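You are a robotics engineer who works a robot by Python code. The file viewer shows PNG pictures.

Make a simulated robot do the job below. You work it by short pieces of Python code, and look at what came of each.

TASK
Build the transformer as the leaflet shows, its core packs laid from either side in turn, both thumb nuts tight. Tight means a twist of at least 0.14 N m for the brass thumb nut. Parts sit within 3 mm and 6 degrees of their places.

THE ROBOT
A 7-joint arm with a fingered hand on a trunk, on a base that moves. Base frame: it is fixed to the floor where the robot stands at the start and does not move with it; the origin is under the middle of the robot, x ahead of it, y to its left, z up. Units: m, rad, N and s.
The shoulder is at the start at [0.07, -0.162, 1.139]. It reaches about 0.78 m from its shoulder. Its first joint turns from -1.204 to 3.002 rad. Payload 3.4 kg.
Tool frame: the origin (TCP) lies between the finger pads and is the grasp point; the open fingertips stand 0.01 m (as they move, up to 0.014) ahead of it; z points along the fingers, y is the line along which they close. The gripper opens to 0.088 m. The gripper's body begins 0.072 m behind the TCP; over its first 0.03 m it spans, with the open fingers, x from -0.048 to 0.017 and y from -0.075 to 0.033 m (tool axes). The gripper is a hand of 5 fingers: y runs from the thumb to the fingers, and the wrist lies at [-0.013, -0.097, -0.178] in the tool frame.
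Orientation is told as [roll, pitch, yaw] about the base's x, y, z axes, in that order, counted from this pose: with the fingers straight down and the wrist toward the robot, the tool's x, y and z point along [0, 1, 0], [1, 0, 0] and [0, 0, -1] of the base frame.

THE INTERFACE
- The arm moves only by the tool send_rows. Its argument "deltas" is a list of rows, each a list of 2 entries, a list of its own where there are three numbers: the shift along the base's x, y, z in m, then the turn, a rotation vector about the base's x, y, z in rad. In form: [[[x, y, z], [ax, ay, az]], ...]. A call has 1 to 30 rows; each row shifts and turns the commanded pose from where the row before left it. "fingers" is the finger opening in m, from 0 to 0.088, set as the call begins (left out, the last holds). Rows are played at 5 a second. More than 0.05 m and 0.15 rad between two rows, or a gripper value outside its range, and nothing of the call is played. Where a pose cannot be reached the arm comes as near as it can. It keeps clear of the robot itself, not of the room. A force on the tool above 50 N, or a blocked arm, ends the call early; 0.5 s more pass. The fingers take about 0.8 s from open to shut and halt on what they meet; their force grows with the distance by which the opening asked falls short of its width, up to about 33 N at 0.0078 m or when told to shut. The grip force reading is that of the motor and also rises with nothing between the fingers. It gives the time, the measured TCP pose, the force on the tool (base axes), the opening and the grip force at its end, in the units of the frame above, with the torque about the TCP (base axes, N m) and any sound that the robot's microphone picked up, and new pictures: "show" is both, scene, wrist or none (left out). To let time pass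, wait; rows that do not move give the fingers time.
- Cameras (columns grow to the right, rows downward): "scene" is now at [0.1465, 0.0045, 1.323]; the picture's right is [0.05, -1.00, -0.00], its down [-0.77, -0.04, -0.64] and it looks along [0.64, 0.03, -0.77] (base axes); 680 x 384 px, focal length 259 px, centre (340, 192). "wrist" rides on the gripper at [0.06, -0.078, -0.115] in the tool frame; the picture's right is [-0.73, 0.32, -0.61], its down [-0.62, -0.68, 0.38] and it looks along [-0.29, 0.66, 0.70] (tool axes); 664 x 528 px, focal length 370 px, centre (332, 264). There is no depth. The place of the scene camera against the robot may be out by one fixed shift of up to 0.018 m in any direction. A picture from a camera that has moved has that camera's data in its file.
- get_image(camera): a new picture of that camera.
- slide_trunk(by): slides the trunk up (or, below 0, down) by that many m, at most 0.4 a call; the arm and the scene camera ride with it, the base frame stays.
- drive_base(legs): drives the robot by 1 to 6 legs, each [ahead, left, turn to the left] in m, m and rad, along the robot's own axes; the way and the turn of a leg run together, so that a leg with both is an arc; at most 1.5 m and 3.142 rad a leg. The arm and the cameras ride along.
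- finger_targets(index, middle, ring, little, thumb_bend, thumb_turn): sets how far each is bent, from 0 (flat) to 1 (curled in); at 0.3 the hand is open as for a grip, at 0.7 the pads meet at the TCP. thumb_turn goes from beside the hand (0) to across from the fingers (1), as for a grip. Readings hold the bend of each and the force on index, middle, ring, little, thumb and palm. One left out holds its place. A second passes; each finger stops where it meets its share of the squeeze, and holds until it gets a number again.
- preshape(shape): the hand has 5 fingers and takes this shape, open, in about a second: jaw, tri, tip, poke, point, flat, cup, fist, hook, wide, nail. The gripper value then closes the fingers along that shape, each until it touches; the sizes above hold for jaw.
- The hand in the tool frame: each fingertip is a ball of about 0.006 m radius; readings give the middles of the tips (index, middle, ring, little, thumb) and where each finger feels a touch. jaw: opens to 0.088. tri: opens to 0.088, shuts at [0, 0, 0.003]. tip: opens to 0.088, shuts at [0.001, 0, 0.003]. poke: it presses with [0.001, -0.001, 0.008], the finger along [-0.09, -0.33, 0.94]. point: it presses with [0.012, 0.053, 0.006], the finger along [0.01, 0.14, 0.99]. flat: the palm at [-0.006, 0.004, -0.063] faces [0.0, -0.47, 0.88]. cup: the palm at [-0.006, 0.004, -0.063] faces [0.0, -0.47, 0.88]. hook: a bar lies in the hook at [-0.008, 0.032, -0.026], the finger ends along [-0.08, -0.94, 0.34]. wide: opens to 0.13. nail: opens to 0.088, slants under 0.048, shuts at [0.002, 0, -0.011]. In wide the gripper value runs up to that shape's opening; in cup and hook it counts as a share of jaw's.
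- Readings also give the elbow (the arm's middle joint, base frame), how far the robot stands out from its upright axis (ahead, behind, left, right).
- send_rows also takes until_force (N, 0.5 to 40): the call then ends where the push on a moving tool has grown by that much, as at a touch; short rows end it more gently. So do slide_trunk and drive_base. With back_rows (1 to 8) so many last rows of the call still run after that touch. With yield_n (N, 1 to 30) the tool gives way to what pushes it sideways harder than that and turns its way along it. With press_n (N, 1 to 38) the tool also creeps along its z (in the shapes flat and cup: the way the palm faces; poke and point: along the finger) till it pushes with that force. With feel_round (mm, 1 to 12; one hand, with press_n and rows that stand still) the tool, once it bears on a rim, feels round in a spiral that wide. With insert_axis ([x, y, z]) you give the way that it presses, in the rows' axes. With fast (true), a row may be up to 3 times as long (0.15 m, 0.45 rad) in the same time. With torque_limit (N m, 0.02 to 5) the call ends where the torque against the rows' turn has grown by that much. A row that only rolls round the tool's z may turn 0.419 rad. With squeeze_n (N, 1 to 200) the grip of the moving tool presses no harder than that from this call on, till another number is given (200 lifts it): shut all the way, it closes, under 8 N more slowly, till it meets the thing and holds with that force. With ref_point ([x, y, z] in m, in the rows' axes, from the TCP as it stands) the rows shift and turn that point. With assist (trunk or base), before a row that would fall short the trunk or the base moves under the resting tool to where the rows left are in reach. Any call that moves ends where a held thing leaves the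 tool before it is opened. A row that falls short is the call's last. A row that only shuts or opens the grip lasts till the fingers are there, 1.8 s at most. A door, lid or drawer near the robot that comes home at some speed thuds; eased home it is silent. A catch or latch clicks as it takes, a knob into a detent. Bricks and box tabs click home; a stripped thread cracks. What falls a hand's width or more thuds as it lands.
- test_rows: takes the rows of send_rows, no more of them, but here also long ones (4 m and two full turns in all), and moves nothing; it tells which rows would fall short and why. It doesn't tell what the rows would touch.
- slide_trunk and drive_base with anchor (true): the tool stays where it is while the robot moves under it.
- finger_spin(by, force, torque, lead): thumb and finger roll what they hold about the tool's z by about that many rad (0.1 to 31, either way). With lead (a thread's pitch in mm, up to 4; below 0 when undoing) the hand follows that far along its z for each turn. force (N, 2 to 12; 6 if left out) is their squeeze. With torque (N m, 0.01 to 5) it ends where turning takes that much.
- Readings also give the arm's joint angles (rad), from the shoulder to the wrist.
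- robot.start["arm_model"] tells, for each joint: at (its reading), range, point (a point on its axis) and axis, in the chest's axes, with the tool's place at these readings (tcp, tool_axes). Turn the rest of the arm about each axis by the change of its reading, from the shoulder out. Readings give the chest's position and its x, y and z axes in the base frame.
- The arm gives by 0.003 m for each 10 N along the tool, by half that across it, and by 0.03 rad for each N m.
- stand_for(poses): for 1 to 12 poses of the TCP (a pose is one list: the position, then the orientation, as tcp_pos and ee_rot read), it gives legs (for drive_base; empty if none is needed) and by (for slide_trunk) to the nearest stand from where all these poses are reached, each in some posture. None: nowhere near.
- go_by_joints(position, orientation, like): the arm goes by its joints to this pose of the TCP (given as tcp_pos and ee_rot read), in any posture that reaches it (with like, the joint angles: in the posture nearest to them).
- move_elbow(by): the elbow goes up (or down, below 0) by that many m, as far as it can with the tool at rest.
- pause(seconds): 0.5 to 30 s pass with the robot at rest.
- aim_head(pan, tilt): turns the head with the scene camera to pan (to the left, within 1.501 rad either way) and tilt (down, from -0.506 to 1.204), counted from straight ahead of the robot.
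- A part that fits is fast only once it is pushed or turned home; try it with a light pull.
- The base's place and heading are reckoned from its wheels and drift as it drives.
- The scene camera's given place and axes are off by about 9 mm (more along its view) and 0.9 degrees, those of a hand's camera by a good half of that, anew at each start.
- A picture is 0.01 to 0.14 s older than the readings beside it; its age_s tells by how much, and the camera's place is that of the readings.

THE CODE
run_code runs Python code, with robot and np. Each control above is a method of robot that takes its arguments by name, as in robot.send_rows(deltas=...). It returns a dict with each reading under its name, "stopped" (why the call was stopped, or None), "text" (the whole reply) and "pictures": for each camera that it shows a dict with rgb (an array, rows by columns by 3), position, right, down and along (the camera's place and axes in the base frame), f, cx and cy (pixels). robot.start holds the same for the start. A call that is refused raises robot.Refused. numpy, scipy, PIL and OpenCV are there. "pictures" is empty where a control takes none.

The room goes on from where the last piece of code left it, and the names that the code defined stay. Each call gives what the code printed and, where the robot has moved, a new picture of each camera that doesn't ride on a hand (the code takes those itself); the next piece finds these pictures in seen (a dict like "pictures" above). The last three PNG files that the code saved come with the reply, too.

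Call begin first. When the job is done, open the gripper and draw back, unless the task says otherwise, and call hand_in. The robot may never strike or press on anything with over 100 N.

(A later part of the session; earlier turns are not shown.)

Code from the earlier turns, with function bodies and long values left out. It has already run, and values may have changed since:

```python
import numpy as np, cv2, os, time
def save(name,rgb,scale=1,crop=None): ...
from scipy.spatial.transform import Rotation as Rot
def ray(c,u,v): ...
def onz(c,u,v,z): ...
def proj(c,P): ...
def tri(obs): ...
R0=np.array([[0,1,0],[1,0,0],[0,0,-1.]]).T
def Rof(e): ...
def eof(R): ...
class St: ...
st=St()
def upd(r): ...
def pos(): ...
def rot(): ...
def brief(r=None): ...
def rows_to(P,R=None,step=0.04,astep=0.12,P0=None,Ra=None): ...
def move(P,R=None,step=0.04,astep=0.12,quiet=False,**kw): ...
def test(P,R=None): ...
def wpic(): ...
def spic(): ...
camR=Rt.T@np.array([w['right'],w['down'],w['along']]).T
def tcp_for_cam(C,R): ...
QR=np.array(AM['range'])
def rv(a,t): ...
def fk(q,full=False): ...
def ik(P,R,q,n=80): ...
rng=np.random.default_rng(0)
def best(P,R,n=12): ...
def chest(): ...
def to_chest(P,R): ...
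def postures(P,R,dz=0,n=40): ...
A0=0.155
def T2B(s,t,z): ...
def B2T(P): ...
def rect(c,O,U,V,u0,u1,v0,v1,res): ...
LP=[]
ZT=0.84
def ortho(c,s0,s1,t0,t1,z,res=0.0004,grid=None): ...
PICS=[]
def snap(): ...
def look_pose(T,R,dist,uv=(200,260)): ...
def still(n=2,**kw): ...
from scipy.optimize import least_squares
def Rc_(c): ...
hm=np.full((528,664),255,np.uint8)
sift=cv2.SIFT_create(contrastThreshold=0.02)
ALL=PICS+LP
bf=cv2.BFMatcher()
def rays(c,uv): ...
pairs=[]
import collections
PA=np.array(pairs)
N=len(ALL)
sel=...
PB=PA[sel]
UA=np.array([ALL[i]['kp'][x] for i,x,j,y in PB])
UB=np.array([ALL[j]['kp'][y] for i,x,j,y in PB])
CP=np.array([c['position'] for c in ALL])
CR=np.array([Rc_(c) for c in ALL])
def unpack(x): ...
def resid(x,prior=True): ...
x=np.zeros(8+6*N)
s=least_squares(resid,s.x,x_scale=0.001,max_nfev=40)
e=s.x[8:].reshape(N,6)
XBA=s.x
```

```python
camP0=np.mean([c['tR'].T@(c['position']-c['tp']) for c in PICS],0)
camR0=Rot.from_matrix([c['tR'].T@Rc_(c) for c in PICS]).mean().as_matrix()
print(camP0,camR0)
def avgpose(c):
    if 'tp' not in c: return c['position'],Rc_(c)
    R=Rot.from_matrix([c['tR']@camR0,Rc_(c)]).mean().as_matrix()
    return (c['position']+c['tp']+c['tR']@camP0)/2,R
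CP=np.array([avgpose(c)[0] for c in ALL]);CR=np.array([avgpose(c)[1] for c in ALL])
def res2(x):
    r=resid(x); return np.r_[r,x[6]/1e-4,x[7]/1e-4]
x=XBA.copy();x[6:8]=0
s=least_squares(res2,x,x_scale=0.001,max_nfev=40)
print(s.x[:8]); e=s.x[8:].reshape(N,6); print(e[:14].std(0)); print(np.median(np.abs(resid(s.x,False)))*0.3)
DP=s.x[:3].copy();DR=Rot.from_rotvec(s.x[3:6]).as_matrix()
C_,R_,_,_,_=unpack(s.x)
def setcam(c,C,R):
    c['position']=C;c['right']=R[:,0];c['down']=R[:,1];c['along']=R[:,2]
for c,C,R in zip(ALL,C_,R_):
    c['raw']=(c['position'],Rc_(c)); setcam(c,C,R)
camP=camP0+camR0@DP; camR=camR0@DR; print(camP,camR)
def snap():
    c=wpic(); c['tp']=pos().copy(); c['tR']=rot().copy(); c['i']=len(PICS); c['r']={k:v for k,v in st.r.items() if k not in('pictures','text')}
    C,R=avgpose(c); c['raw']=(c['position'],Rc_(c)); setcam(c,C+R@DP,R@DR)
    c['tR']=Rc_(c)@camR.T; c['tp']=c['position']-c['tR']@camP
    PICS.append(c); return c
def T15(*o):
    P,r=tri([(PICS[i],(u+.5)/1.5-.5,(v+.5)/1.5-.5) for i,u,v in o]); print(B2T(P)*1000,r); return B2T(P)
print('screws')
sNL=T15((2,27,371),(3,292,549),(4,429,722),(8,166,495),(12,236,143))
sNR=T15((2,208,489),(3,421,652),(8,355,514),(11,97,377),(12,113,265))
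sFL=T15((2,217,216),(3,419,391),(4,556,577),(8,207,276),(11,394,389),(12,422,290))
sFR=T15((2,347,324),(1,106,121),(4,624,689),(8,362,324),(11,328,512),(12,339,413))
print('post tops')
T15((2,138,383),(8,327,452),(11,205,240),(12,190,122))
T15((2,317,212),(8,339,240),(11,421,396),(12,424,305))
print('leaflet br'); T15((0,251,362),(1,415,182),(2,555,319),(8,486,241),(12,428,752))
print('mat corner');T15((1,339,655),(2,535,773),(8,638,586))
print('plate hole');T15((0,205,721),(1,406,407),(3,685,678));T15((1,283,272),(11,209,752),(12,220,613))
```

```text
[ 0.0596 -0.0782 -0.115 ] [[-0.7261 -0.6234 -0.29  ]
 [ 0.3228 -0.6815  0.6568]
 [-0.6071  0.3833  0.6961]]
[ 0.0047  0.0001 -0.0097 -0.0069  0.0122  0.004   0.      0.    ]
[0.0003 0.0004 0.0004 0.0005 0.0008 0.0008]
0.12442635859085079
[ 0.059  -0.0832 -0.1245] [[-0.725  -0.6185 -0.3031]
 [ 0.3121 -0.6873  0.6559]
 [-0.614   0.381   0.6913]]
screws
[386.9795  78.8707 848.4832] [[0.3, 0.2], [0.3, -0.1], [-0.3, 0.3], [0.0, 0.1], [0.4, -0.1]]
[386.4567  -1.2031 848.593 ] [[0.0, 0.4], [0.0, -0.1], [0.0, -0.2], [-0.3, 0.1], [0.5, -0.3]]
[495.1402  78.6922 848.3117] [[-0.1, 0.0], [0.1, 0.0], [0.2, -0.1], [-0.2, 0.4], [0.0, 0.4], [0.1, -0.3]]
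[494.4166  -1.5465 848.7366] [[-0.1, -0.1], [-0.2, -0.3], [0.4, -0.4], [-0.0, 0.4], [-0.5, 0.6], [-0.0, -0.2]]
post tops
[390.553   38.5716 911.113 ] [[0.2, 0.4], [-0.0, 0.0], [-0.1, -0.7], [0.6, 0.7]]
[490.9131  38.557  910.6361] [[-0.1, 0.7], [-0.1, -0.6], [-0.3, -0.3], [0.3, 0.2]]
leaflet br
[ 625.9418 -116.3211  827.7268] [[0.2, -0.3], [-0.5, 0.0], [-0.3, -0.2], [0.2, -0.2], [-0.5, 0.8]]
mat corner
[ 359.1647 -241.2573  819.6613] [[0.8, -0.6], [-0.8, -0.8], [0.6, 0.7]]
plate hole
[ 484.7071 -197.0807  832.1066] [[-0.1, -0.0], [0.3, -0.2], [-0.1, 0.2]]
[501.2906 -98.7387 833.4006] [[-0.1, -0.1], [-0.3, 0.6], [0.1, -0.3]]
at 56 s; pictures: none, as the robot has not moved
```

```python
ZT=0.828
def mosaic(ids,s0,s1,t0,t1,z,res,grid=0.02):
    acc=None
    for i in ids:
        c=PICS[i]
        im=ortho(c,s0,s1,t0,t1,z,res).astype(float)
        cm=dict(c); cm['rgb']=np.dstack([hm]*3); m=ortho(cm,s0,s1,t0,t1,z,res)[...,0]>250
        ts=np.arange(-t1,-t0,res);ss=np.arange(s1,s0,-res);C=B2T(c['position'])
        d2=(ss[:,None]-C[0])**2+(-ts[None,:]-C[1])**2+(C[2]-z)**2
        wgt=m/d2
        if acc is None: acc=im;bw=wgt
        else:
            k=wgt>bw;acc[k]=im[k];bw=np.maximum(bw,wgt)
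    im=acc.astype(np.uint8).copy()
    for s in np.arange(np.ceil(s0/grid)*grid,s1,grid):
        y=int(round((s1-s)/res)); cv2.line(im,(0,y),(8,y),(255,0,0),1); cv2.putText(im,'%d'%round(s*1000),(10,y+4),0,0.4,(255,0,0),1)
    for t in np.arange(np.ceil(t0/grid)*grid,t1,grid):
        x=int(round((t1-t)/res)); cv2.line(im,(x,0),(x,8),(255,0,0),1); cv2.putText(im,'%d'%round(t*1000),(x-12,20),0,0.4,(255,0,0),1)
    return im
save('m.png',mosaic([0,1,2,3,4,5,6,7,12],0.34,0.76,-0.26,0.36,0.836,0.0004))
print('E right 1 corners')
T15((1,79,449),(2,350,617),(3,517,764)); T15((1,182,349),(2,409,517),(3,558,664));T15((1,252,400),(2,463,556),(3,606,703));T15((1,164,501),(2,409,657))
print('E far right')
T15((1,261,202),(2,446,363),(11,313,685),(12,320,565),(4,675,718));T15((1,325,134),(2,494,298),(11,432,732),(12,429,622))
print('E left');T15((3,126,217),(4,360,376),(5,181,501));T15((3,217,166),(4,431,337),(5,283,420))
print('I on battens');T15((3,36,368),(4,271,502),(5,67,720));T15((3,168,453),(4,348,602))
print('I on mat');T15((2,5,255),(3,260,433),(4,416,591),(5,302,746));T15((2,121,186),(3,339,360),(5,395,633))
print('coil top');T15((1,82,169),(11,227,492),(12,219,394));T15((1,160,126),(11,314,545),(12,306,453));T15((1,216,175),(11,278,617),(12,262,514));T15((1,145,221),(11,179,562),(12,165,456))
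print('pins');T15((1,114,163),(11,237,517),(12,226,418));T15((1,159,139),(11,291,550),(12,278,453));T15((1,191,168),(11,270,588),(12,253,487));T15((1,149,194),(11,212,555),(12,198,453))
print('blue dots');T15((1,69,311),(11,79,529),(12,102,409),(2,332,499));T15((1,92,309),(11,86,549),(12,109,427),(2,349,493))
print('nuts');T15((0,342,374),(1,477,200),(8,527,230));T15((0,404,433),(1,519,250),(8,567,255))
```

```text
E right 1 corners
[375.4163 -91.7565 831.0004] [[2.3, -1.7], [-1.2, -0.1], [-0.1, 1.9]]
[433.4033 -91.8752 832.7372] [[0.1, 0.6], [-0.9, -0.1], [0.8, -0.3]]
[ 431.6915 -130.3358  838.0891] [[-0.1, -0.0], [-0.0, 0.3], [0.0, -0.3]]
[ 374.0558 -130.4299  833.1264] [[0.1, -0.2], [-0.1, 0.1]]
E far right
[530.5098 -63.7386 828.3586] [[-0.6, -0.8], [-0.2, -0.3], [0.5, 0.1], [1.1, 1.2], [-0.7, 1.7]]
[586.6176 -63.3076 843.5072] [[0.3, 0.9], [0.3, -1.3], [-0.2, -0.6], [-0.9, 0.0]]
E left
[461.7026 239.7669 833.8505] [[-0.8, -1.1], [-0.5, 1.1], [1.0, -0.5]]
[519.8241 240.2274 834.5245] [[-1.1, -1.0], [0.6, 2.0], [-0.3, -1.5]]
I on battens
[384.6168 205.4159 834.0822] [[0.2, -1.1], [-0.6, 1.1], [0.3, -0.4]]
[388.8031 145.6596 838.5971] [[0.1, -0.2], [-0.1, 0.1]]
I on mat
[425.4593 124.5348 827.551 ] [[0.5, 0.1], [-0.3, -0.2], [-0.3, -0.5], [0.4, 0.7]]
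[486.4827 121.5526 827.8068] [[0.4, -0.7], [0.2, 0.5], [-0.7, 0.1]]
coil top
[449.4072 -29.1677 885.0009] [[-0.3, -0.5], [-0.6, 1.1], [0.2, -0.7]]
[487.0179 -31.0729 885.6751] [[-0.7, -0.6], [0.0, 1.8], [-0.3, -1.0]]
[486.8062 -58.3495 885.4021] [[-0.2, -0.5], [-1.2, 0.6], [0.6, -0.0]]
[448.5204 -56.6878 885.7234] [[0.7, -0.3], [-2.0, 0.2], [1.4, -0.6]]
pins
[456.437  -36.5065 891.4209] [[0.3, 0.2], [0.3, -0.0], [-0.2, -0.2]]
[478.4329 -37.5849 890.8718] [[0.1, -0.1], [-0.3, -0.0], [0.2, 0.0]]
[478.3432 -52.1636 889.936 ] [[-0.3, -0.5], [-1.1, 0.3], [0.6, 0.2]]
[456.2292 -51.2316 890.2253] [[-0.1, -0.3], [-0.6, 0.5], [0.3, -0.3]]
blue dots
[416.4628 -50.6313 837.6902] [[-0.1, -0.2], [-0.7, 0.1], [0.7, -0.1], [0.1, 0.1]]
[422.8928 -55.7557 839.1209] [[0.2, -0.8], [-0.4, -0.0], [0.2, 0.5], [-0.4, 0.6]]
nuts
[ 648.1112 -155.4637  836.7552] [[0.5, -0.8], [-0.1, -0.6], [0.1, 1.0]]
[ 641.8369 -201.7697  837.1032] [[-0.3, -0.8], [0.5, -0.3], [0.0, 0.7]]
at 56 s; pictures: m.png
```

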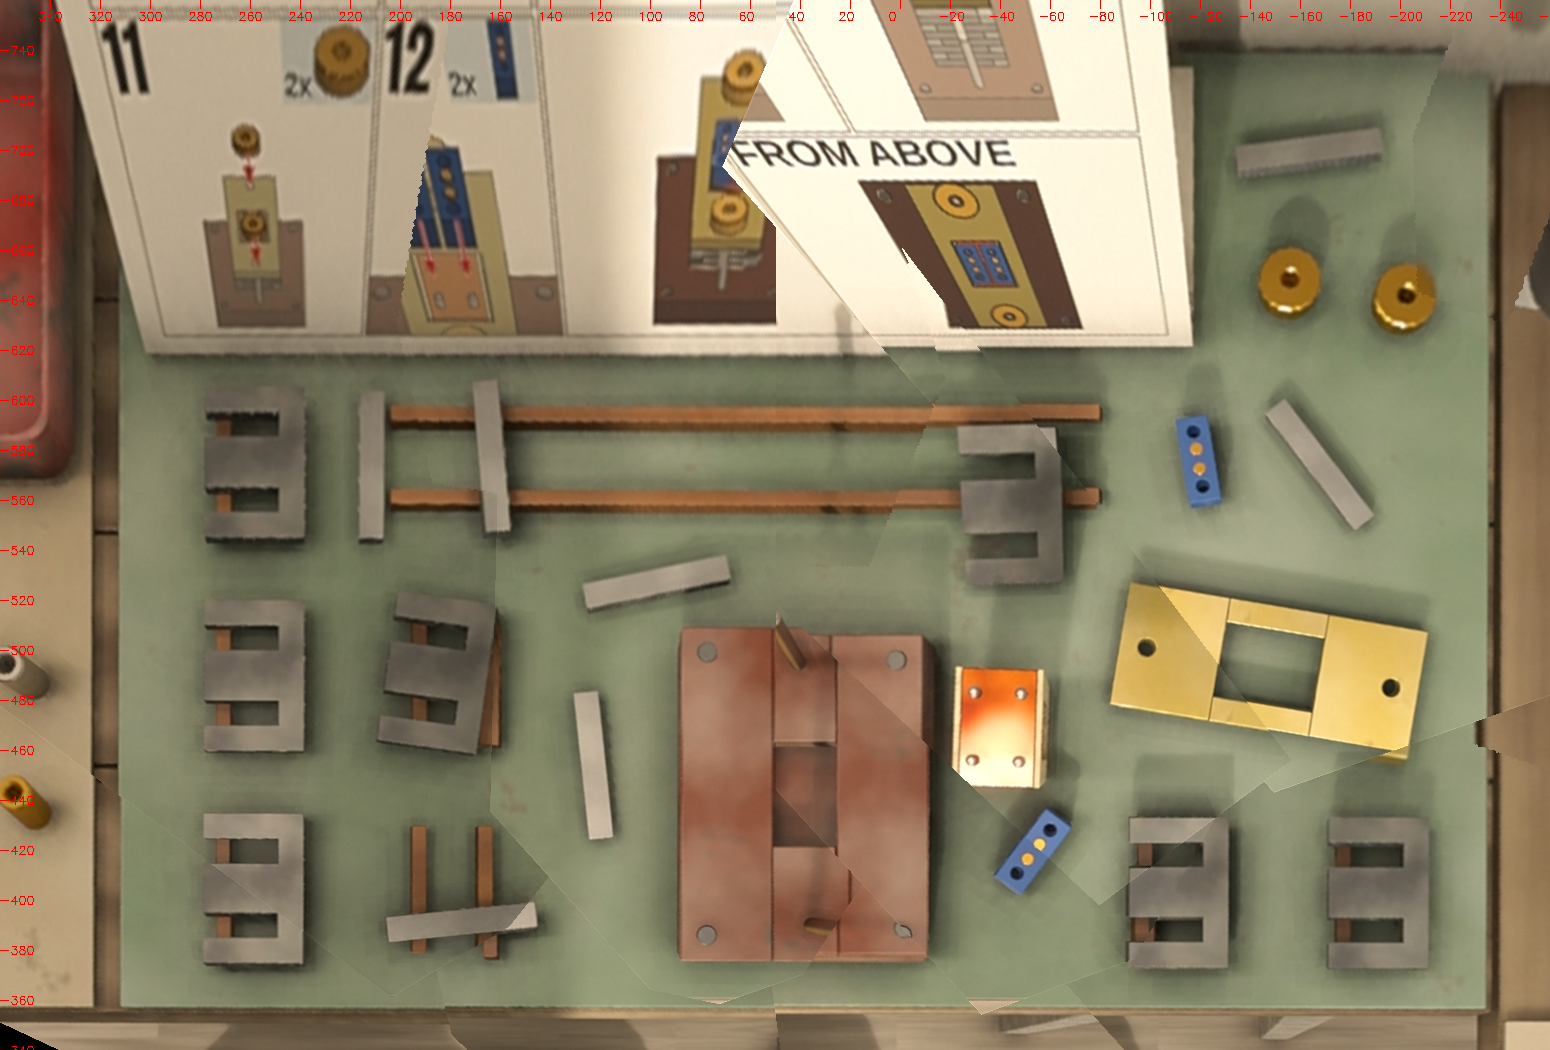

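```python
print(B2T(chest()[0]))
def margin(q): return np.minimum(q-QR[:,0],QR[:,1]-q).min()
def ik_m(P,R,q,n=40):
    q,ok=ik(P,R,q,60)
    if not ok: return q,False
    for it in range(n):
        p_,R_,ps,ax=fk(q,True)
        J=np.r_[np.cross(ax,p_-ps).T,0.3*ax.T]
        nv=np.linalg.svd(J)[2][-1]
        cost=lambda q:np.exp(-6*(q-QR[:,0])).sum()+np.exp(-6*(QR[:,1]-q)).sum()
        best_=None
        for sg in(1,-1):
            q2,ok2=ik(P,R,np.clip(q+sg*0.08*nv,QR[:,0],QR[:,1]),10)
            if ok2 and cost(q2)<cost(q)-1e-4: best_=q2
        if best_ is None: break
        q=best_
    return q,True
def bestq(P,R,n=8):
    b=None
    for k in range(n):
        q,ok=ik(np.array(P),R,rng.uniform(QR[:,0],QR[:,1])*0.8,50)
        if ok:
            q,ok=ik_m(np.array(P),R,q,15)
            if b is None or margin(q)>margin(b): b=q
    return b
t0=time.time()
for head in (0,0.5):
 for dz in(-0.25,-0.35,-0.43):
  for (x,y) in((0.3,-0.1),(0.3,-0.25),(0.38,-0.1),(0.38,-0.25),(0.45,-0.15),(0.3,0.05)):
    o=[]
    for yaw in(0,np.pi):
        q=bestq([x,y,dz],Rof([0,0,yaw-head]),6); o.append(None if q is None else (round(float(margin(q)),2),np.round(q,1).tolist()))
    print(head,dz,x,y,o)
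print(time.time()-t0)
```

```text
[-0.0134  0.2916  1.2836]
0 -0.25 0.3 -0.1 [None, None]
0 -0.25 0.3 -0.25 [None, (0.19, [-0.9, 2.4, 0.4, 2.1, -0.9, 1.2, 0.6])]
0 -0.25 0.38 -0.1 [None, (0.11, [1.9, 0.4, -2.4, 1.7, -0.7, 1.3, 0.8])]
0 -0.25 0.38 -0.25 [(0.05, [1.4, 1.5, -1.8, 2.5, 0.7, -1.1, 1.2]), (0.08, [2.0, -0.3, 2.5, 1.7, 0.6, 1.2, -0.7])]
0 -0.25 0.45 -0.15 [(0.23, [1.8, 0.9, -2.1, 2.3, 0.7, -1.1, 1.6]), None]
0 -0.25 0.3 0.05 [(0.06, [2.1, -0.3, -2.2, 2.5, -2.1, 1.3, -0.3]), (0.32, [1.8, 0.1, -2.2, 1.8, -0.6, 1.1, 1.2])]
0 -0.35 0.3 -0.1 [None, (0.3, [1.6, 0.5, -2.3, 1.9, -1.1, 1.1, 1.1])]
0 -0.35 0.3 -0.25 [(0.02, [0.4, 1.5, -1.3, 2.5, 0.0, -1.0, 1.5]), (0.13, [1.7, 0.9, -2.4, 1.9, 1.9, -1.3, -2.4])]
0 -0.35 0.38 -0.1 [(0.06, [1.5, 0.7, -2.3, 2.3, 0.3, -1.4, 2.1]), (0.18, [1.6, 0.4, -2.3, 1.6, -0.9, 1.2, 0.8])]
0 -0.35 0.38 -0.25 [(0.23, [0.6, 1.3, -1.2, 2.3, 0.3, -1.0, 1.3]), (0.09, [1.7, -0.3, 2.4, 1.6, 0.8, 1.2, -0.7])]
0 -0.35 0.45 -0.15 [(0.23, [1.1, 0.9, -1.7, 2.1, 0.4, -1.2, 1.5]), (0.02, [1.6, 0.3, -2.4, 1.2, -0.7, 1.4, 0.5])]
0 -0.35 0.3 0.05 [(0.02, [-0.4, -0.4, -0.7, 2.3, -0.8, -1.4, 0.2]), (0.33, [1.5, 0.1, -2.2, 1.6, -0.9, 1.1, 1.2])]
0 -0.43 0.3 -0.1 [(0.22, [-0.5, 0.1, -0.2, 2.3, -0.2, -1.2, 0.2]), (0.3, [1.3, 0.5, -2.2, 1.7, -1.2, 1.1, 1.0])]
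0 -0.43 0.3 -0.25 [(0.27, [-0.2, 1.2, -0.8, 2.2, -0.1, -0.9, 1.4]), (0.2, [1.4, 0.8, -2.2, 1.7, 1.8, -1.2, -2.4])]
0 -0.43 0.38 -0.1 [(0.15, [-0.2, 0.1, -0.2, 2.1, -0.1, -1.3, 0.2]), (0.21, [1.4, 0.3, -2.3, 1.3, -1.0, 1.2, 0.7])]
0 -0.43 0.38 -0.25 [(0.46, [0.2, 1.2, -1.0, 2.1, 0.2, -0.9, 1.2]), (0.13, [1.4, -0.3, 2.4, 1.3, 0.9, 1.2, -0.7])]
0 -0.43 0.45 -0.15 [(0.39, [1.0, 0.8, -1.8, 1.9, 0.2, -1.0, 1.6]), (0.02, [1.4, 0.2, -2.4, 0.9, -0.8, 1.4, 0.4])]
0 -0.43 0.3 0.05 [(0.18, [-0.4, -0.2, -0.6, 2.0, 2.5, 1.2, -2.6]), (0.3, [1.3, 0.0, -2.1, 1.4, -1.1, 1.1, 1.2])]
0.5 -0.25 0.3 -0.1 [None, (0.33, [1.8, 0.8, -2.1, 2.1, -0.9, 1.1, 1.5])]
0.5 -0.25 0.3 -0.25 [None, (0.29, [-0.8, 2.3, 0.2, 2.0, -0.7, 1.1, 0.8])]
0.5 -0.25 0.38 -0.1 [None, (0.24, [1.8, 0.6, -2.2, 1.8, -0.7, 1.2, 1.2])]
0.5 -0.25 0.38 -0.25 [(0.01, [-0.8, 2.3, 0.3, 2.5, 0.6, -1.2, 2.3]), (0.07, [2.0, -0.2, 2.5, 1.7, 0.7, 1.3, -0.4])]
0.5 -0.25 0.45 -0.15 [(0.11, [2.0, 0.6, -2.4, 2.2, -2.2, 1.3, -0.8]), (0.04, [1.8, 0.5, -2.3, 1.4, -0.6, 1.4, 0.9])]
0.5 -0.25 0.3 0.05 [(0.03, [2.2, -0.4, -2.2, 2.3, -1.7, 1.3, -0.1]), (0.49, [1.7, 0.3, -2.0, 1.9, -0.9, 0.9, 1.7])]
0.5 -0.35 0.3 -0.1 [(0.0, [-0.5, -0.4, -0.3, 2.5, 2.4, 1.4, -2.8]), (0.4, [1.5, 0.7, -2.1, 2.0, -1.1, 1.0, 1.5])]
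0.5 -0.35 0.3 -0.25 [None, (0.21, [1.6, 1.1, -2.2, 1.9, 2.0, -1.2, -2.1])]
0.5 -0.35 0.38 -0.1 [None, (0.3, [1.5, 0.6, -2.2, 1.6, -0.9, 1.1, 1.2])]
0.5 -0.35 0.38 -0.25 [(0.05, [1.4, 1.1, -2.2, 2.3, 0.3, -1.4, 2.1]), (0.14, [1.6, 0.9, -2.3, 1.5, 2.2, -1.3, -2.3])]
0.5 -0.35 0.45 -0.15 [(0.09, [1.6, 0.6, -2.3, 2.1, 0.6, -1.3, 2.4]), (0.13, [1.6, 0.5, -2.3, 1.2, -0.7, 1.3, 0.8])]
0.5 -0.35 0.3 0.05 [None, (0.5, [1.4, 0.3, -2.0, 1.8, 2.0, -0.9, -1.4])]
0.5 -0.43 0.3 -0.1 [(0.17, [-0.5, -0.2, -0.3, 2.2, -0.7, -1.2, 0.6]), (0.44, [1.2, 0.7, -2.1, 1.8, 1.9, -1.0, -1.8])]
0.5 -0.43 0.3 -0.25 [(0.2, [-0.5, 0.1, 0.1, 2.3, -0.1, -1.2, 0.5]), (0.31, [1.3, 1.0, -2.1, 1.7, 2.0, -1.1, -2.2])]
0.5 -0.43 0.38 -0.1 [(0.11, [-0.2, -0.2, -0.2, 2.0, -0.6, -1.3, 0.6]), (0.35, [1.3, 0.5, -2.1, 1.4, -0.9, 1.1, 1.1])]
0.5 -0.43 0.38 -0.25 [(0.14, [1.1, 1.0, -2.0, 2.1, 0.2, -1.3, 2.1]), (0.21, [1.4, 0.8, -2.2, 1.3, -0.9, 1.2, 0.7])]
0.5 -0.43 0.45 -0.15 [(0.13, [1.3, 0.6, -2.3, 1.9, 0.5, -1.3, 2.3]), (0.14, [1.3, 0.4, -2.2, 0.9, -0.7, 1.3, 0.7])]
0.5 -0.43 0.3 0.05 [(0.04, [-0.4, -0.4, -0.6, 1.9, -1.0, -1.3, 1.0]), (0.48, [1.2, 0.2, -2.0, 1.6, 1.9, -0.9, -1.5])]
25.124481916427612
at 56 s; pictures: none, as the robot has not moved
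```

```python
move(T2B(0.42,0.0,1.02),Rof([0,0,A0+0.3]))
ims=[]
for sh in ('tri','tip','nail'):
    upd(robot.preshape(shape=sh))
    for wd in (0.075,0.06,0.038,0.02,0.01):
        still(3,fingers=wd); print(sh,wd,st.r['grip_width'],st.r['bend'],(np.array(st.r['fingertips'])*1000).round(1).tolist())
        if wd in(0.06,0.01): ims.append(snap()['rgb'][150:500,130:500])
save('h.png',np.vstack([np.hstack(ims[0::2]),np.hstack(ims[1::2])]),1.3)
```

```text
t 57.1 p [0.4138, 0.0644, 1.0193] e [0.0, 0.001, 0.454] F [0.3, 0.0, 0.4] M [-0.03, 0.01, 0.0] w 0.0807 g 0.1 ff [0.0, 0.0, 0.1, 0.0, 0.0, 0.0] stop None
tri 0.075 0.0754 [0.36, 0.36, 0.95, 0.96, 0.36, 0.98] [[8.2, 44.3, 3.0], [-7.6, 43.5, 3.3], [-21.0, -5.8, -47.7], [-30.5, -7.0, -51.9], [0.1, -43.6, 2.4]]
tri 0.06 0.0577 [0.42, 0.43, 0.95, 0.96, 0.45, 0.99] [[6.4, 35.7, 3.5], [-6.8, 36.4, 2.8], [-20.9, -6.2, -45.6], [-30.5, -7.0, -51.9], [0.0, -36.1, 2.3]]
tri 0.038 0.0386 [0.53, 0.53, 0.95, 0.96, 0.52, 1.0] [[6.4, 25.0, 3.2], [-6.6, 23.2, 3.2], [-20.9, -6.2, -45.6], [-30.5, -7.0, -51.9], [-0.3, -26.0, 2.0]]
tri 0.02 0.0195 [0.61, 0.62, 0.95, 0.96, 0.62, 1.0] [[7.7, 16.0, 3.0], [-7.2, 15.3, 3.1], [-20.9, -6.2, -45.6], [-30.5, -7.0, -51.9], [-0.6, -16.2, 2.8]]
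tri 0.01 0.0097 [0.65, 0.65, 0.95, 0.96, 0.66, 1.0] [[7.1, 11.6, 3.8], [-7.5, 10.0, 2.8], [-20.9, -6.2, -45.6], [-30.5, -7.0, -51.9], [-0.3, -10.9, 2.4]]
tip 0.075 0.0716 [0.36, 0.93, 0.95, 0.96, 0.37, 0.99] [[-0.4, 43.0, 3.3], [-7.3, -3.0, -38.4], [-20.9, -6.2, -45.6], [-30.5, -7.0, -51.9], [-0.7, -44.0, 3.0]]
tip 0.06 0.0584 [0.43, 0.93, 0.95, 0.96, 0.41, 1.0] [[-0.2, 34.7, 2.5], [-7.3, -3.0, -38.4], [-20.9, -6.2, -45.6], [-30.5, -7.0, -51.9], [0.0, -36.3, 2.1]]
tip 0.038 0.0369 [0.52, 0.93, 0.95, 0.96, 0.53, 1.0] [[0.1, 24.3, 3.8], [-7.8, -2.3, -40.2], [-20.9, -6.2, -45.6], [-30.5, -7.0, -51.9], [-0.2, -25.5, 1.8]]
tip 0.02 0.0164 [0.61, 0.93, 0.95, 0.96, 0.62, 1.0] [[-0.3, 14.8, 3.8], [-7.8, -2.3, -40.2], [-20.9, -6.2, -45.6], [-29.8, -7.4, -51.9], [0.1, -16.6, 3.4]]
tip 0.01 0.0093 [0.65, 0.93, 0.95, 0.96, 0.67, 1.0] [[0.9, 11.2, 2.5], [-6.5, -3.0, -38.5], [-20.9, -6.0, -46.2], [-30.8, -6.8, -52.0], [0.5, -10.2, 3.0]]
nail 0.075 0.0737 [0.35, 0.93, 0.95, 0.96, 0.37, 0.99] [[-0.2, 44.1, 3.6], [-6.5, -3.0, -38.5], [-20.4, -5.9, -46.5], [-29.9, -7.2, -52.3], [0.6, -44.6, 2.7]]
nail 0.06 0.0591 [0.47, 0.93, 0.96, 0.97, 0.38, 1.0] [[-0.1, 35.0, -3.9], [-6.8, -3.5, -39.8], [-20.9, -5.2, -47.7], [-30.5, -6.8, -52.7], [-0.8, -35.2, -5.2]]
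nail 0.038 0.0373 [0.62, 0.93, 0.95, 0.96, 0.41, 1.0] [[1.1, 23.3, -10.2], [-6.8, -3.5, -39.8], [-21.8, -6.2, -47.3], [-29.8, -7.3, -52.2], [0.7, -25.0, -10.8]]
nail 0.02 0.0199 [0.71, 0.93, 0.95, 0.96, 0.5, 1.0] [[2.0, 15.8, -9.5], [-6.3, -2.8, -39.3], [-20.6, -5.7, -45.8], [-30.3, -6.7, -52.2], [0.8, -16.4, -11.0]]
nail 0.01 0.0088 [0.73, 0.93, 0.95, 0.96, 0.5, 1.0] [[3.1, 10.9, -9.8], [-6.3, -2.8, -39.3], [-21.2, -5.5, -47.9], [-30.3, -6.7, -52.2], [2.0, -11.7, -11.0]]
at 81 s; pictures: scene, h.png
```

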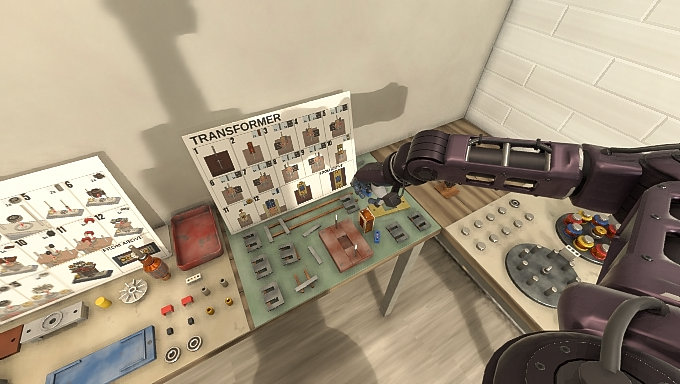

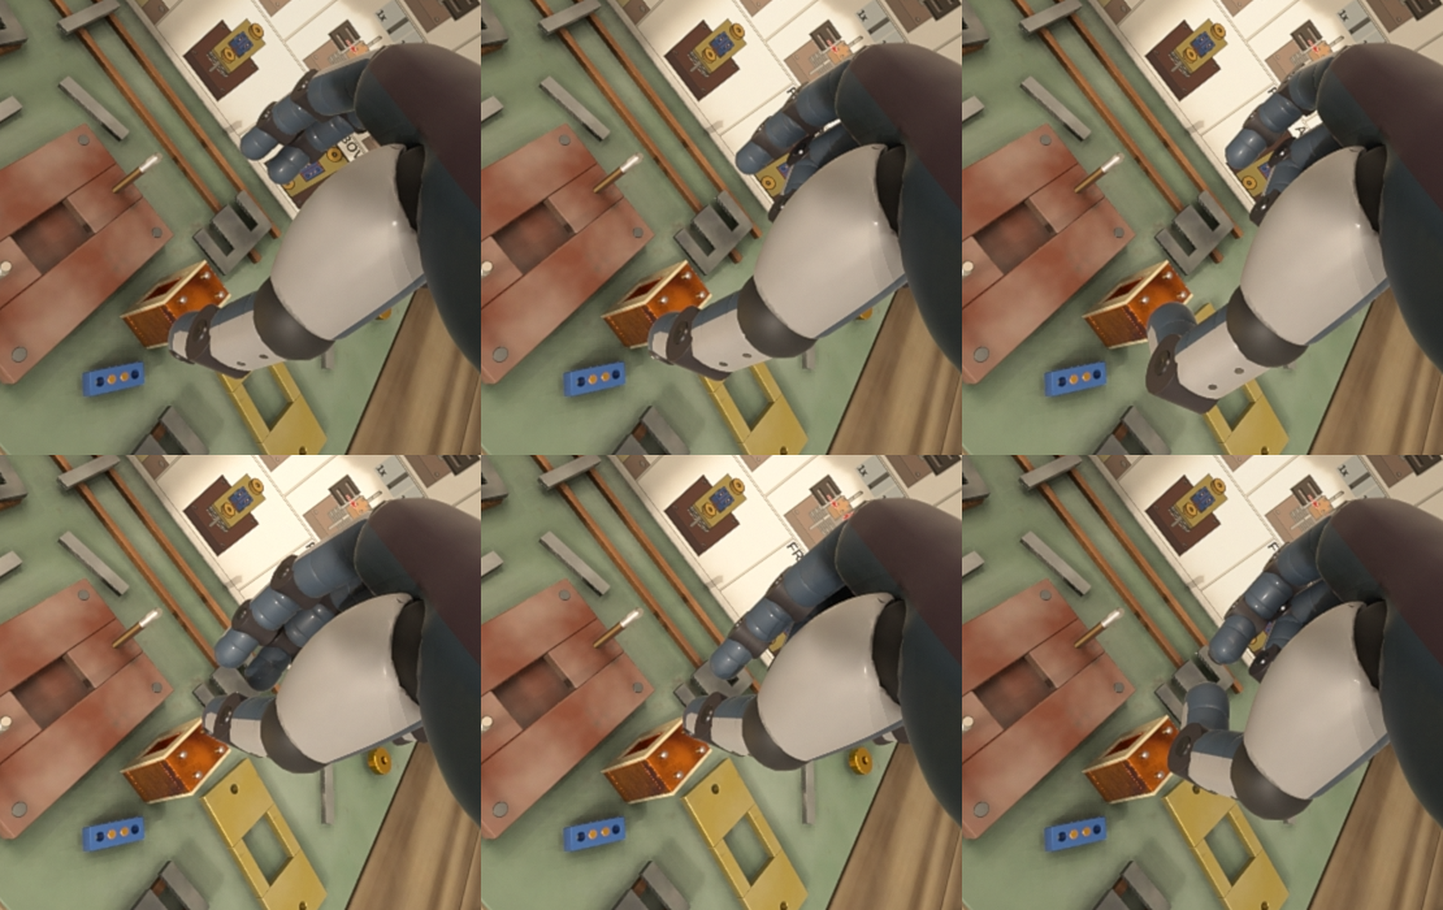

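```python
def RT(yaw,roll=0,pitch=0):
    # table-frame yaw; roll>0 leans the hand body toward tool -x
    return Rot.from_euler('z',A0+yaw).as_matrix()@Rot.from_euler('y',pitch).as_matrix()@Rot.from_euler('x',roll).as_matrix()@R0
print(RT(0,0.3)@np.array([0,0,-1]))
def evalpose(stand,P,R,q,zs=(1.2,1.28,1.36)):
    s,t,h=stand; A=Rot.from_euler('z',A0+h).as_matrix(); b=(-1,None,None)
    for z in zs:
        qq,ok=ik_m(A.T@(P-T2B(s,t,z)),A.T@R,np.array(q),12)
        if ok and margin(qq)>b[0]: b=(round(float(margin(qq)),2),z,qq)
    return b
qa=[1.0,0.9,-1.7,1.9,0.3,-1.0,1.5];qb=[1.3,0.5,-2.2,1.5,2.1,-1.15,-2.3]
tasks=[('R',T2B(.441,.0,.86),RT(0),qa),('Rroll',T2B(.441,.02,.86),RT(0,0.25),qa),('L',T2B(.441,.08,.86),RT(np.pi),qb),('Lroll',T2B(.441,.06,.86),RT(np.pi,0.25),qb),('E1',T2B(.405,.25,.835),RT(0),qa),('E3',T2B(.573,.25,.835),RT(0),qa),('E7',T2B(.403,-.2,.835),RT(0),qa),('I7',T2B(.698,-.164,.83),RT(0),qa)]
for stand in ((0.02,0.2,0),(0.05,0.2,0),(0.08,0.2,0),(0.05,0.27,0),(0.08,0.27,0),(0.05,0.13,0),(0.05,0.15,0.3),(0.05,0.25,-0.3),(0.05,0.2,0.3)):
    print(stand,[(n,)+evalpose(stand,P,R,q)[:2] for n,P,R,q in tasks])
```

```text
[ 0.0456 -0.292   0.9553]
(0.02, 0.2, 0) [('R', 0.58, 1.36), ('Rroll', 0.83, 1.36), ('L', 0.1, 1.28), ('Lroll', 0.02, 1.28), ('E1', 0.2, 1.36), ('E3', 0.44, 1.28), ('E7', 1.15, 1.36), ('I7', -1, None)]
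(0.05, 0.2, 0) [('R', 0.54, 1.36), ('Rroll', 0.74, 1.36), ('L', 0.17, 1.28), ('Lroll', 0.09, 1.28), ('E1', 0.16, 1.36), ('E3', 0.44, 1.36), ('E7', 1.07, 1.36), ('I7', 0.57, 1.2)]
(0.08, 0.2, 0) [('R', 0.52, 1.36), ('Rroll', 0.67, 1.36), ('L', 0.22, 1.36), ('Lroll', 0.14, 1.36), ('E1', 0.19, 1.28), ('E3', 0.43, 1.36), ('E7', 1.01, 1.36), ('I7', 0.87, 1.2)]
(0.05, 0.27, 0) [('R', 0.75, 1.36), ('Rroll', 0.84, 1.36), ('L', 0.15, 1.28), ('Lroll', 0.08, 1.36), ('E1', 0.22, 1.36), ('E3', 0.55, 1.36), ('E7', 1.13, 1.36), ('I7', -1, None)]
(0.08, 0.27, 0) [('R', 0.69, 1.36), ('Rroll', 0.76, 1.36), ('L', 0.22, 1.36), ('Lroll', 0.13, 1.36), ('E1', 0.23, 1.28), ('E3', 0.47, 1.36), ('E7', 1.02, 1.36), ('I7', 0.45, 1.2)]
(0.05, 0.13, 0) [('R', 0.37, 1.36), ('Rroll', 0.64, 1.36), ('L', 0.16, 1.2), ('Lroll', 0.08, 1.28), ('E1', 0.15, 1.36), ('E3', 0.32, 1.28), ('E7', 0.88, 1.36), ('I7', 0.83, 1.2)]
(0.05, 0.15, 0.3) [('R', 0.41, 1.36), ('Rroll', 0.61, 1.36), ('L', 0.29, 1.36), ('Lroll', 0.19, 1.36), ('E1', 0.23, 1.36), ('E3', 0.43, 1.36), ('E7', 0.53, 1.36), ('I7', 0.91, 1.2)]
(0.05, 0.25, -0.3) [('R', 0.69, 1.36), ('Rroll', 0.94, 1.36), ('L', 0.02, 1.28), ('Lroll', 0.0, 1.2), ('E1', 0.29, 1.36), ('E3', 0.36, 1.2), ('E7', 1.02, 1.28), ('I7', -1, None)]
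(0.05, 0.2, 0.3) [('R', 0.55, 1.36), ('Rroll', 0.66, 1.36), ('L', 0.27, 1.36), ('Lroll', 0.22, 1.36), ('E1', 0.17, 1.36), ('E3', 0.44, 1.36), ('E7', 0.54, 1.2), ('I7', 0.9, 1.2)]
at 81 s; pictures: none, as the robot has not moved
```

```python
upd(robot.preshape(shape='tri'))
r=upd(robot.slide_trunk(by=0.05,anchor=True)); brief()
r=upd(robot.drive_base(legs=[[0.085,-0.08,0.0],[0,0,0.25]],anchor=True)); print(r['text']); print(B2T(chest()[0]))
upd(robot.aim_head(pan=-0.7,tilt=1.0))
```

```text
t 83.1 p [0.4142, 0.065, 1.0198] e [0.0, 0.001, 0.455] F [-0.3, -0.5, 0.0] M [0.01, -0.02, 0.0] w 0.0872 g 0.0 ff [0.1, 0.0, 0.1, 0.1, 0.0, 0.0] stop None
time: 88.2
tcp_pos: [0.4127, 0.0642, 1.0202]
ee_rot: [0.002, -0.002, 0.454]
wrist_force: [0.1, -0.1, -0.7]
moment: [-0.01, -0.02, 0.03]
grip_width: 0.0872
grasp_force: 0.2
shape: tri
bend: [0.32, 0.3, 0.95, 0.96, 0.3, 0.97]
finger forces: [0.0, 0.0, 0.0, 0.1, 0.0, 0.0]
fingertips: [[0.007, 0.0454, 0.0036], [-0.0069, 0.0501, 0.0029], [-0.0212, -0.0055, -0.0479], [-0.0303, -0.0067, -0.0522], [0.0004, -0.0502, 0.0011]]
joint angles: [0.637, 1.744, -1.477, 2.519, 0.124, -0.74, 1.449]
elbow: [0.2694, -0.1885, 1.3536]
trunk travel left (down, up): [-0.818, 0.122]
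robot x, y, heading: [0.0328, 0.2215, 0.393]
stands out: [0.354, 0.261, 0.261, 0.539]
chest position: [0.0369, 0.2204, 1.332]
chest axes: [[0.924, 0.3824, 0.0002], [-0.3824, 0.924, 0.0023], [0.0007, -0.0022, 1.0]]
head pan, tilt: [-0.497, 0.852]
[0.0705 0.2121 1.332 ]
at 89 s; pictures: scene
```

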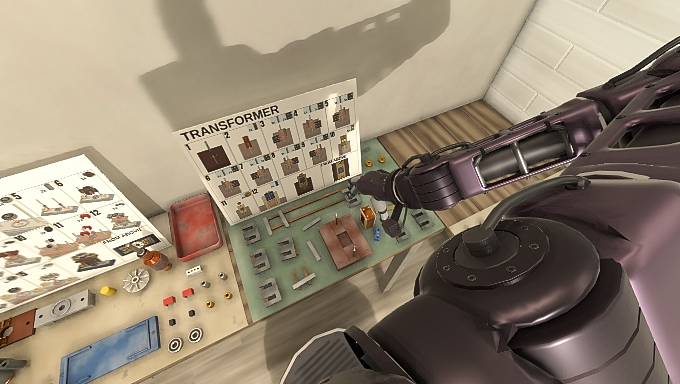

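```python
from scipy.ndimage import map_coordinates, gaussian_filter
FR={'o':np.zeros(3),'a':0.155}
def Rz(a): return Rot.from_euler('z',a).as_matrix()
def T2B(s,t,z): return Rz(FR['a'])@np.array([s,t,z])+FR['o']
def B2T(P): return (np.array(P)-FR['o'])@Rz(FR['a'])
def RT(yaw,roll=0,pitch=0): return Rz(FR['a']+yaw)@Rot.from_euler('y',pitch).as_matrix()@Rot.from_euler('x',roll).as_matrix()@R0
def tcam(c):
    if 'T' not in c:
        A=Rz(FR['a']).T; c['T']=dict(position=B2T(c['position']),right=A@c['right'],down=A@c['down'],along=A@c['along'],f=c['f'],cx=c['cx'],cy=c['cy'],rgb=c['rgb'])
    return c['T']
for c in PICS[:14]: tcam(c)
def ortho(c,s0,s1,t0,t1,z,res=0.0004,grid=None):
    im=rect(tcam(c),np.array([0,0,z]),np.array([0,-1.,0]),np.array([1.,0,0]),-t1,-t0,s0,s1,res).copy()
    if grid:
        for s in np.arange(np.ceil(s0/grid)*grid,s1,grid):
            y=int(round((s1-s)/res)); cv2.line(im,(0,y),(8,y),(255,0,0),1); cv2.putText(im,'%d'%round(s*1000),(10,y+4),0,0.4,(255,0,0),1)
        for t in np.arange(np.ceil(t0/grid)*grid,t1,grid):
            x=int(round((t1-t)/res)); cv2.line(im,(x,0),(x,8),(255,0,0),1); cv2.putText(im,'%d'%round(t*1000),(x-12,20),0,0.4,(255,0,0),1)
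    return im
# shapes: list of segments (mm) in part frame; pose x=[s,t,z (mm),yaw,roll,pitch (deg)]
def poly(pts,z=0,closed=True):
    p=[np.array([a[0],a[1],a[2] if len(a)>2 else z],float) for a in pts]
    return [(p[i],p[(i+1)%len(p)]) for i in range(len(p)-(0 if closed else 1))]
def circ(cx,cy,r,z=0,n=16): return poly([(cx+r*np.cos(a),cy+r*np.sin(a)) for a in np.arange(n)*2*np.pi/n],z)
def rectp(a,b,z=0,cx=0,cy=0): return poly([(cx-a/2,cy-b/2),(cx+a/2,cy-b/2),(cx+a/2,cy+b/2),(cx-a/2,cy+b/2)],z)
def xf(x,P):
    R=Rot.from_euler('xyz',[x[4],x[5],x[3]],degrees=True).as_matrix(); return (P@R.T+np.array(x[:3]))/1000
def samp(segs,d=1.0):
    P=[];T=[]
    for a,b in segs:
        L=np.linalg.norm(b-a); m=0.8 if L>4 else 0; n=max(1,int((L-2*m)/d))
        for k in range(n): P.append(a+(b-a)/L*(m+(k+.5)/n*(L-2*m)));T.append((b-a)/L)
    return np.array(P),np.array(T)
def fit(cs,segs,x0,free=(0,1,3),wins=(5,3,2,1.5),masks=None,verbose=True):
    x=np.array(list(x0)+[0]*(6-len(x0)),float); P,T=samp(segs); free=list(free)
    cs=[c if 'along' in c and 'raw' not in c else tcam(c) for c in cs]
    for win in wins:
        obs=[]
        for ci,c in enumerate(cs):
            if 'g' not in c: c['g']=gaussian_filter(np.sqrt(c['rgb'].astype(float))*16,(0.6,0.6,0))
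            uv=proj(c,xf(x,P));tv=proj(c,xf(x,P+0.1*T))-uv;tv/=np.linalg.norm(tv,axis=1)[:,None];nv=np.c_[-tv[:,1],tv[:,0]]
            o=np.arange(-win-0.5,win+0.51,0.25)
            pr=0
            for k in(-1,0,1):
                q=uv[:,None]+o[None,:,None]*nv[:,None]+k*tv[:,None]
                pr=pr+np.stack([map_coordinates(c['g'][...,ch],[q[...,1],q[...,0]],order=1,mode='nearest') for ch in range(3)],-1)/3
            g=np.linalg.norm(pr[:,4:]-pr[:,:-4],axis=-1);oo=o[2:-2]
            k=np.argmax(g*np.exp(-0.5*(oo/win)**2),1); k=np.clip(k,1,len(oo)-2); ii=np.arange(len(k))
            for _ in range(3): k=np.clip(k+np.where(g[ii,k+1]>g[ii,k],1,np.where(g[ii,k-1]>g[ii,k],-1,0)),1,len(oo)-2)
            a,b,cc=g[ii,k-1],g[ii,k],g[ii,k+1]; ok=(b>=a)&(b>=cc)&(b>4)&(uv[:,0]>3)&(uv[:,0]<660)&(uv[:,1]>3)&(uv[:,1]<524)
            off=oo[k]+0.25*np.clip(0.5*(a-cc)/(a-2*b+cc-1e-9),-1,1)
            if masks is not None and masks[ci] is not None:
                ok&=masks[ci][np.clip(uv[:,1].astype(int),0,527),np.clip(uv[:,0].astype(int),0,663)]>0
            obs.append((c,ok,uv+off[:,None]*nv,nv,np.sqrt(np.minimum(b,25)/25)))
        def f(y):
            xx=x.copy();xx[free]=y
            return np.concatenate([(((proj(c,xf(xx,P))-tg)*nv).sum(1)*wg)[ok] for c,ok,tg,nv,wg in obs])
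        s=least_squares(f,x[free],loss='cauchy',f_scale=max(0.3,win/5)); x[free]=s.x
    if verbose: print('fit',np.round(x,2),'med',round(float(np.median(np.abs(s.fun))),2),'n',len(s.fun),'/',len(P)*len(cs))
    return x
def overlay(c,items,center=None,half=70,scale=4,raw=False):
    c=c if 'raw' not in c else tcam(c)
    if center is None:
        segs,x=items[0]; center=proj(c,xf(np.r_[x,[0]*(6-len(x))],np.array([a for a,b in segs]))).mean(0)
    hx,hy=(half,half) if np.isscalar(half) else half
    u0,v0=center[0]-hx,center[1]-hy
    M=np.array([[scale,0,-u0*scale],[0,scale,-v0*scale]],float)
    im=cv2.warpAffine(c['rgb'],M,(int(2*hx*scale),int(2*hy*scale)),flags=cv2.INTER_CUBIC)
    cols=[(0,255,255),(255,0,255),(0,255,0),(255,255,0),(255,0,0)]
    if not raw:
      for k,(segs,x) in enumerate(items):
        x=np.r_[x,[0]*(6-len(x))]; P,_=samp(segs,1.5)
        for q in (proj(c,xf(x,P))-[u0,v0])*scale: cv2.circle(im,(int(q[0]*16),int(q[1]*16)),14,cols[k%5],-1,cv2.LINE_AA,4)
    return im
SCREWS=sum([circ(a*54,b*40,3.7,0.5) for a in(-1,1) for b in(-1,1)],[])
xF=fit([PICS[i] for i in(2,8,11,12)],SCREWS,[440.7,38.7,848,-0.2],free=(0,1,2,3))
save('o.png',np.hstack([overlay(PICS[i],[(SCREWS+rectp(130,100)+rectp(41,30),xF)],half=140,scale=2.5) for i in(2,12)]))
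NP=[]
for s,t,yaw,pit,d in ((0.45,0.01,0.3,0.0,0.27),(0.45,0.01,0.9,0.1,0.26),(0.45,0.01,1.5,0.1,0.26)):
    R=RT(yaw,0,0)@Rot.from_euler('x',pit).as_matrix()
    P=look_pose(T2B(s,t,0.848),R,d); P[2]=max(P[2],0.945); 
    move(P,R); still(); c=snap(); NP.append(c); print(c['i'],st.r['joint angles'])
    fit([c],SCREWS,xF,wins=(10,6,3,2))
```

```text
fit [440.79  39.17 848.61  -0.23   0.     0.  ] med 0.3 n 242 / 256
t 90.4 p [0.415, 0.0081, 0.9529] e [0.004, -0.003, 0.455] F [-0.1, 0.2, -0.9] M [0.03, -0.02, 0.01] w 0.0872 g 0.0 ff [0.1, 0.0, 0.0, 0.1, 0.1, 0.0] stop None
20 [0.618, 1.702, -1.696, 2.251, -0.3, -0.529, 1.761]
fit [439.07  37.04 848.61  -0.47   0.     0.  ] med 0.31 n 64 / 64
t 93.5 p [0.4666, 0.0177, 0.9489] e [0.001, 0.098, 1.052] F [0.0, 0.6, 0.2] M [0.01, -0.01, -0.03] w 0.0872 g 0.1 ff [0.0, 0.1, 0.0, 0.0, 0.0, 0.1] stop None
21 [-0.028, 1.609, -0.78, 1.943, 1.571, -0.288, -0.457]
fit [438.65  37.73 848.61  -0.48   0.     0.  ] med 0.32 n 61 / 64
t 97.0 p [0.4962, 0.0414, 0.9491] e [-0.005, 0.101, 1.656] F [0.4, 0.5, -0.7] M [0.01, 0.01, 0.03] w 0.0872 g 0.0 ff [0.0, 0.1, 0.1, 0.0, 0.0, 0.0] stop None
22 [0.152, 1.319, -0.595, 1.679, 1.815, -0.941, -1.283]
fit [439.08  37.85 848.61  -0.48   0.     0.  ] med 0.26 n 63 / 64
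at 97 s; pictures: scene, o.png
```

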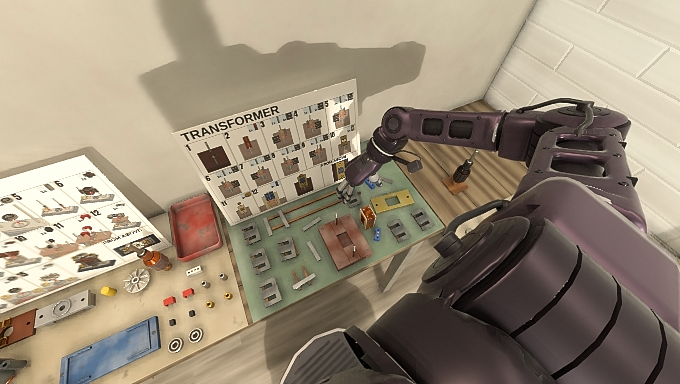

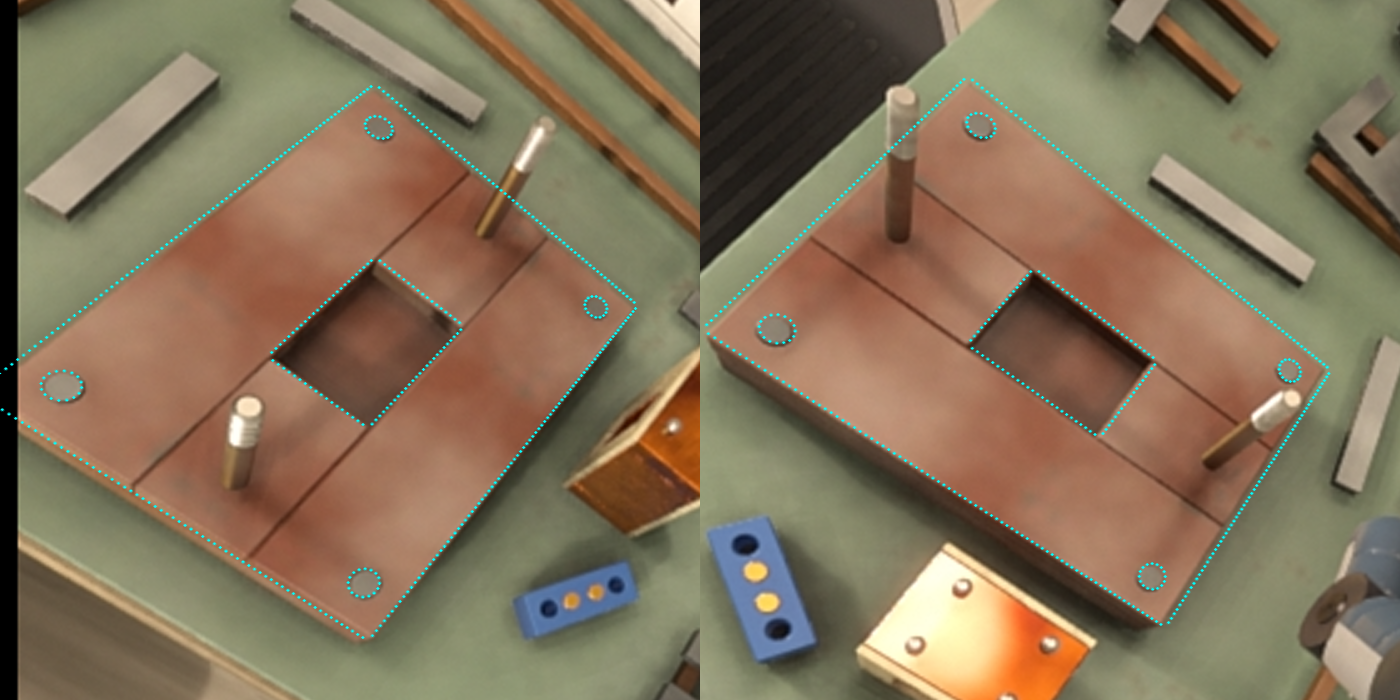

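```python
def setframe(x,base=None):
    o=T2B(x[0]/1000,x[1]/1000,0); FR['o']=o; FR['a']=FR['a']+np.radians(x[3])
F0=dict(FR)
setframe([440.79,39.17,0,-0.23]); Fold=dict(FR)
for c in PICS[:20]: c.pop('T',None); tcam(c)
FR.update(F0); setframe([438.93,37.54,0,-0.48])
for c in PICS[20:]: c.pop('T',None); tcam(c)
print(FR)
def tp(): return B2T(pos())*1000
def go(p,R=None,**kw): return move(T2B(*(np.array(p)/1000)),R,**kw)
def brief(r=None):
    r=r or st.r
    e=Rot.from_matrix(Rz(FR['a']).T@Rof(r['ee_rot'])@R0.T).as_euler('xyz',degrees=True)
    A=Rz(FR['a'])
    print('p',np.round(B2T(r['tcp_pos'])*1000,1),'e',np.round(e,1),'F',np.round(np.array(r['wrist_force'])@A,1),'M',np.round(np.array(r['moment'])@A,2),'w',r['grip_width'],'g',r['grasp_force'],'ff',r.get('finger forces'),r['stopped'] or '')
def crop(c,P,half=60,scale=4):
    return overlay(c,[],center=proj(tcam(c),np.array(P)/1000),half=half,scale=scale,raw=True)
save('o.png',np.vstack([np.hstack([crop(PICS[i],[27,-83,860],80,3) for i in(20,21,22)]),np.hstack([crop(PICS[i],[0,0,848],80,3) for i in(20,21,22)])]))
```

```text
{'o': array([0.4279, 0.1049, 0.    ]), 'a': np.float64(0.1466224195904272)}
at 97 s; pictures: o.png
```

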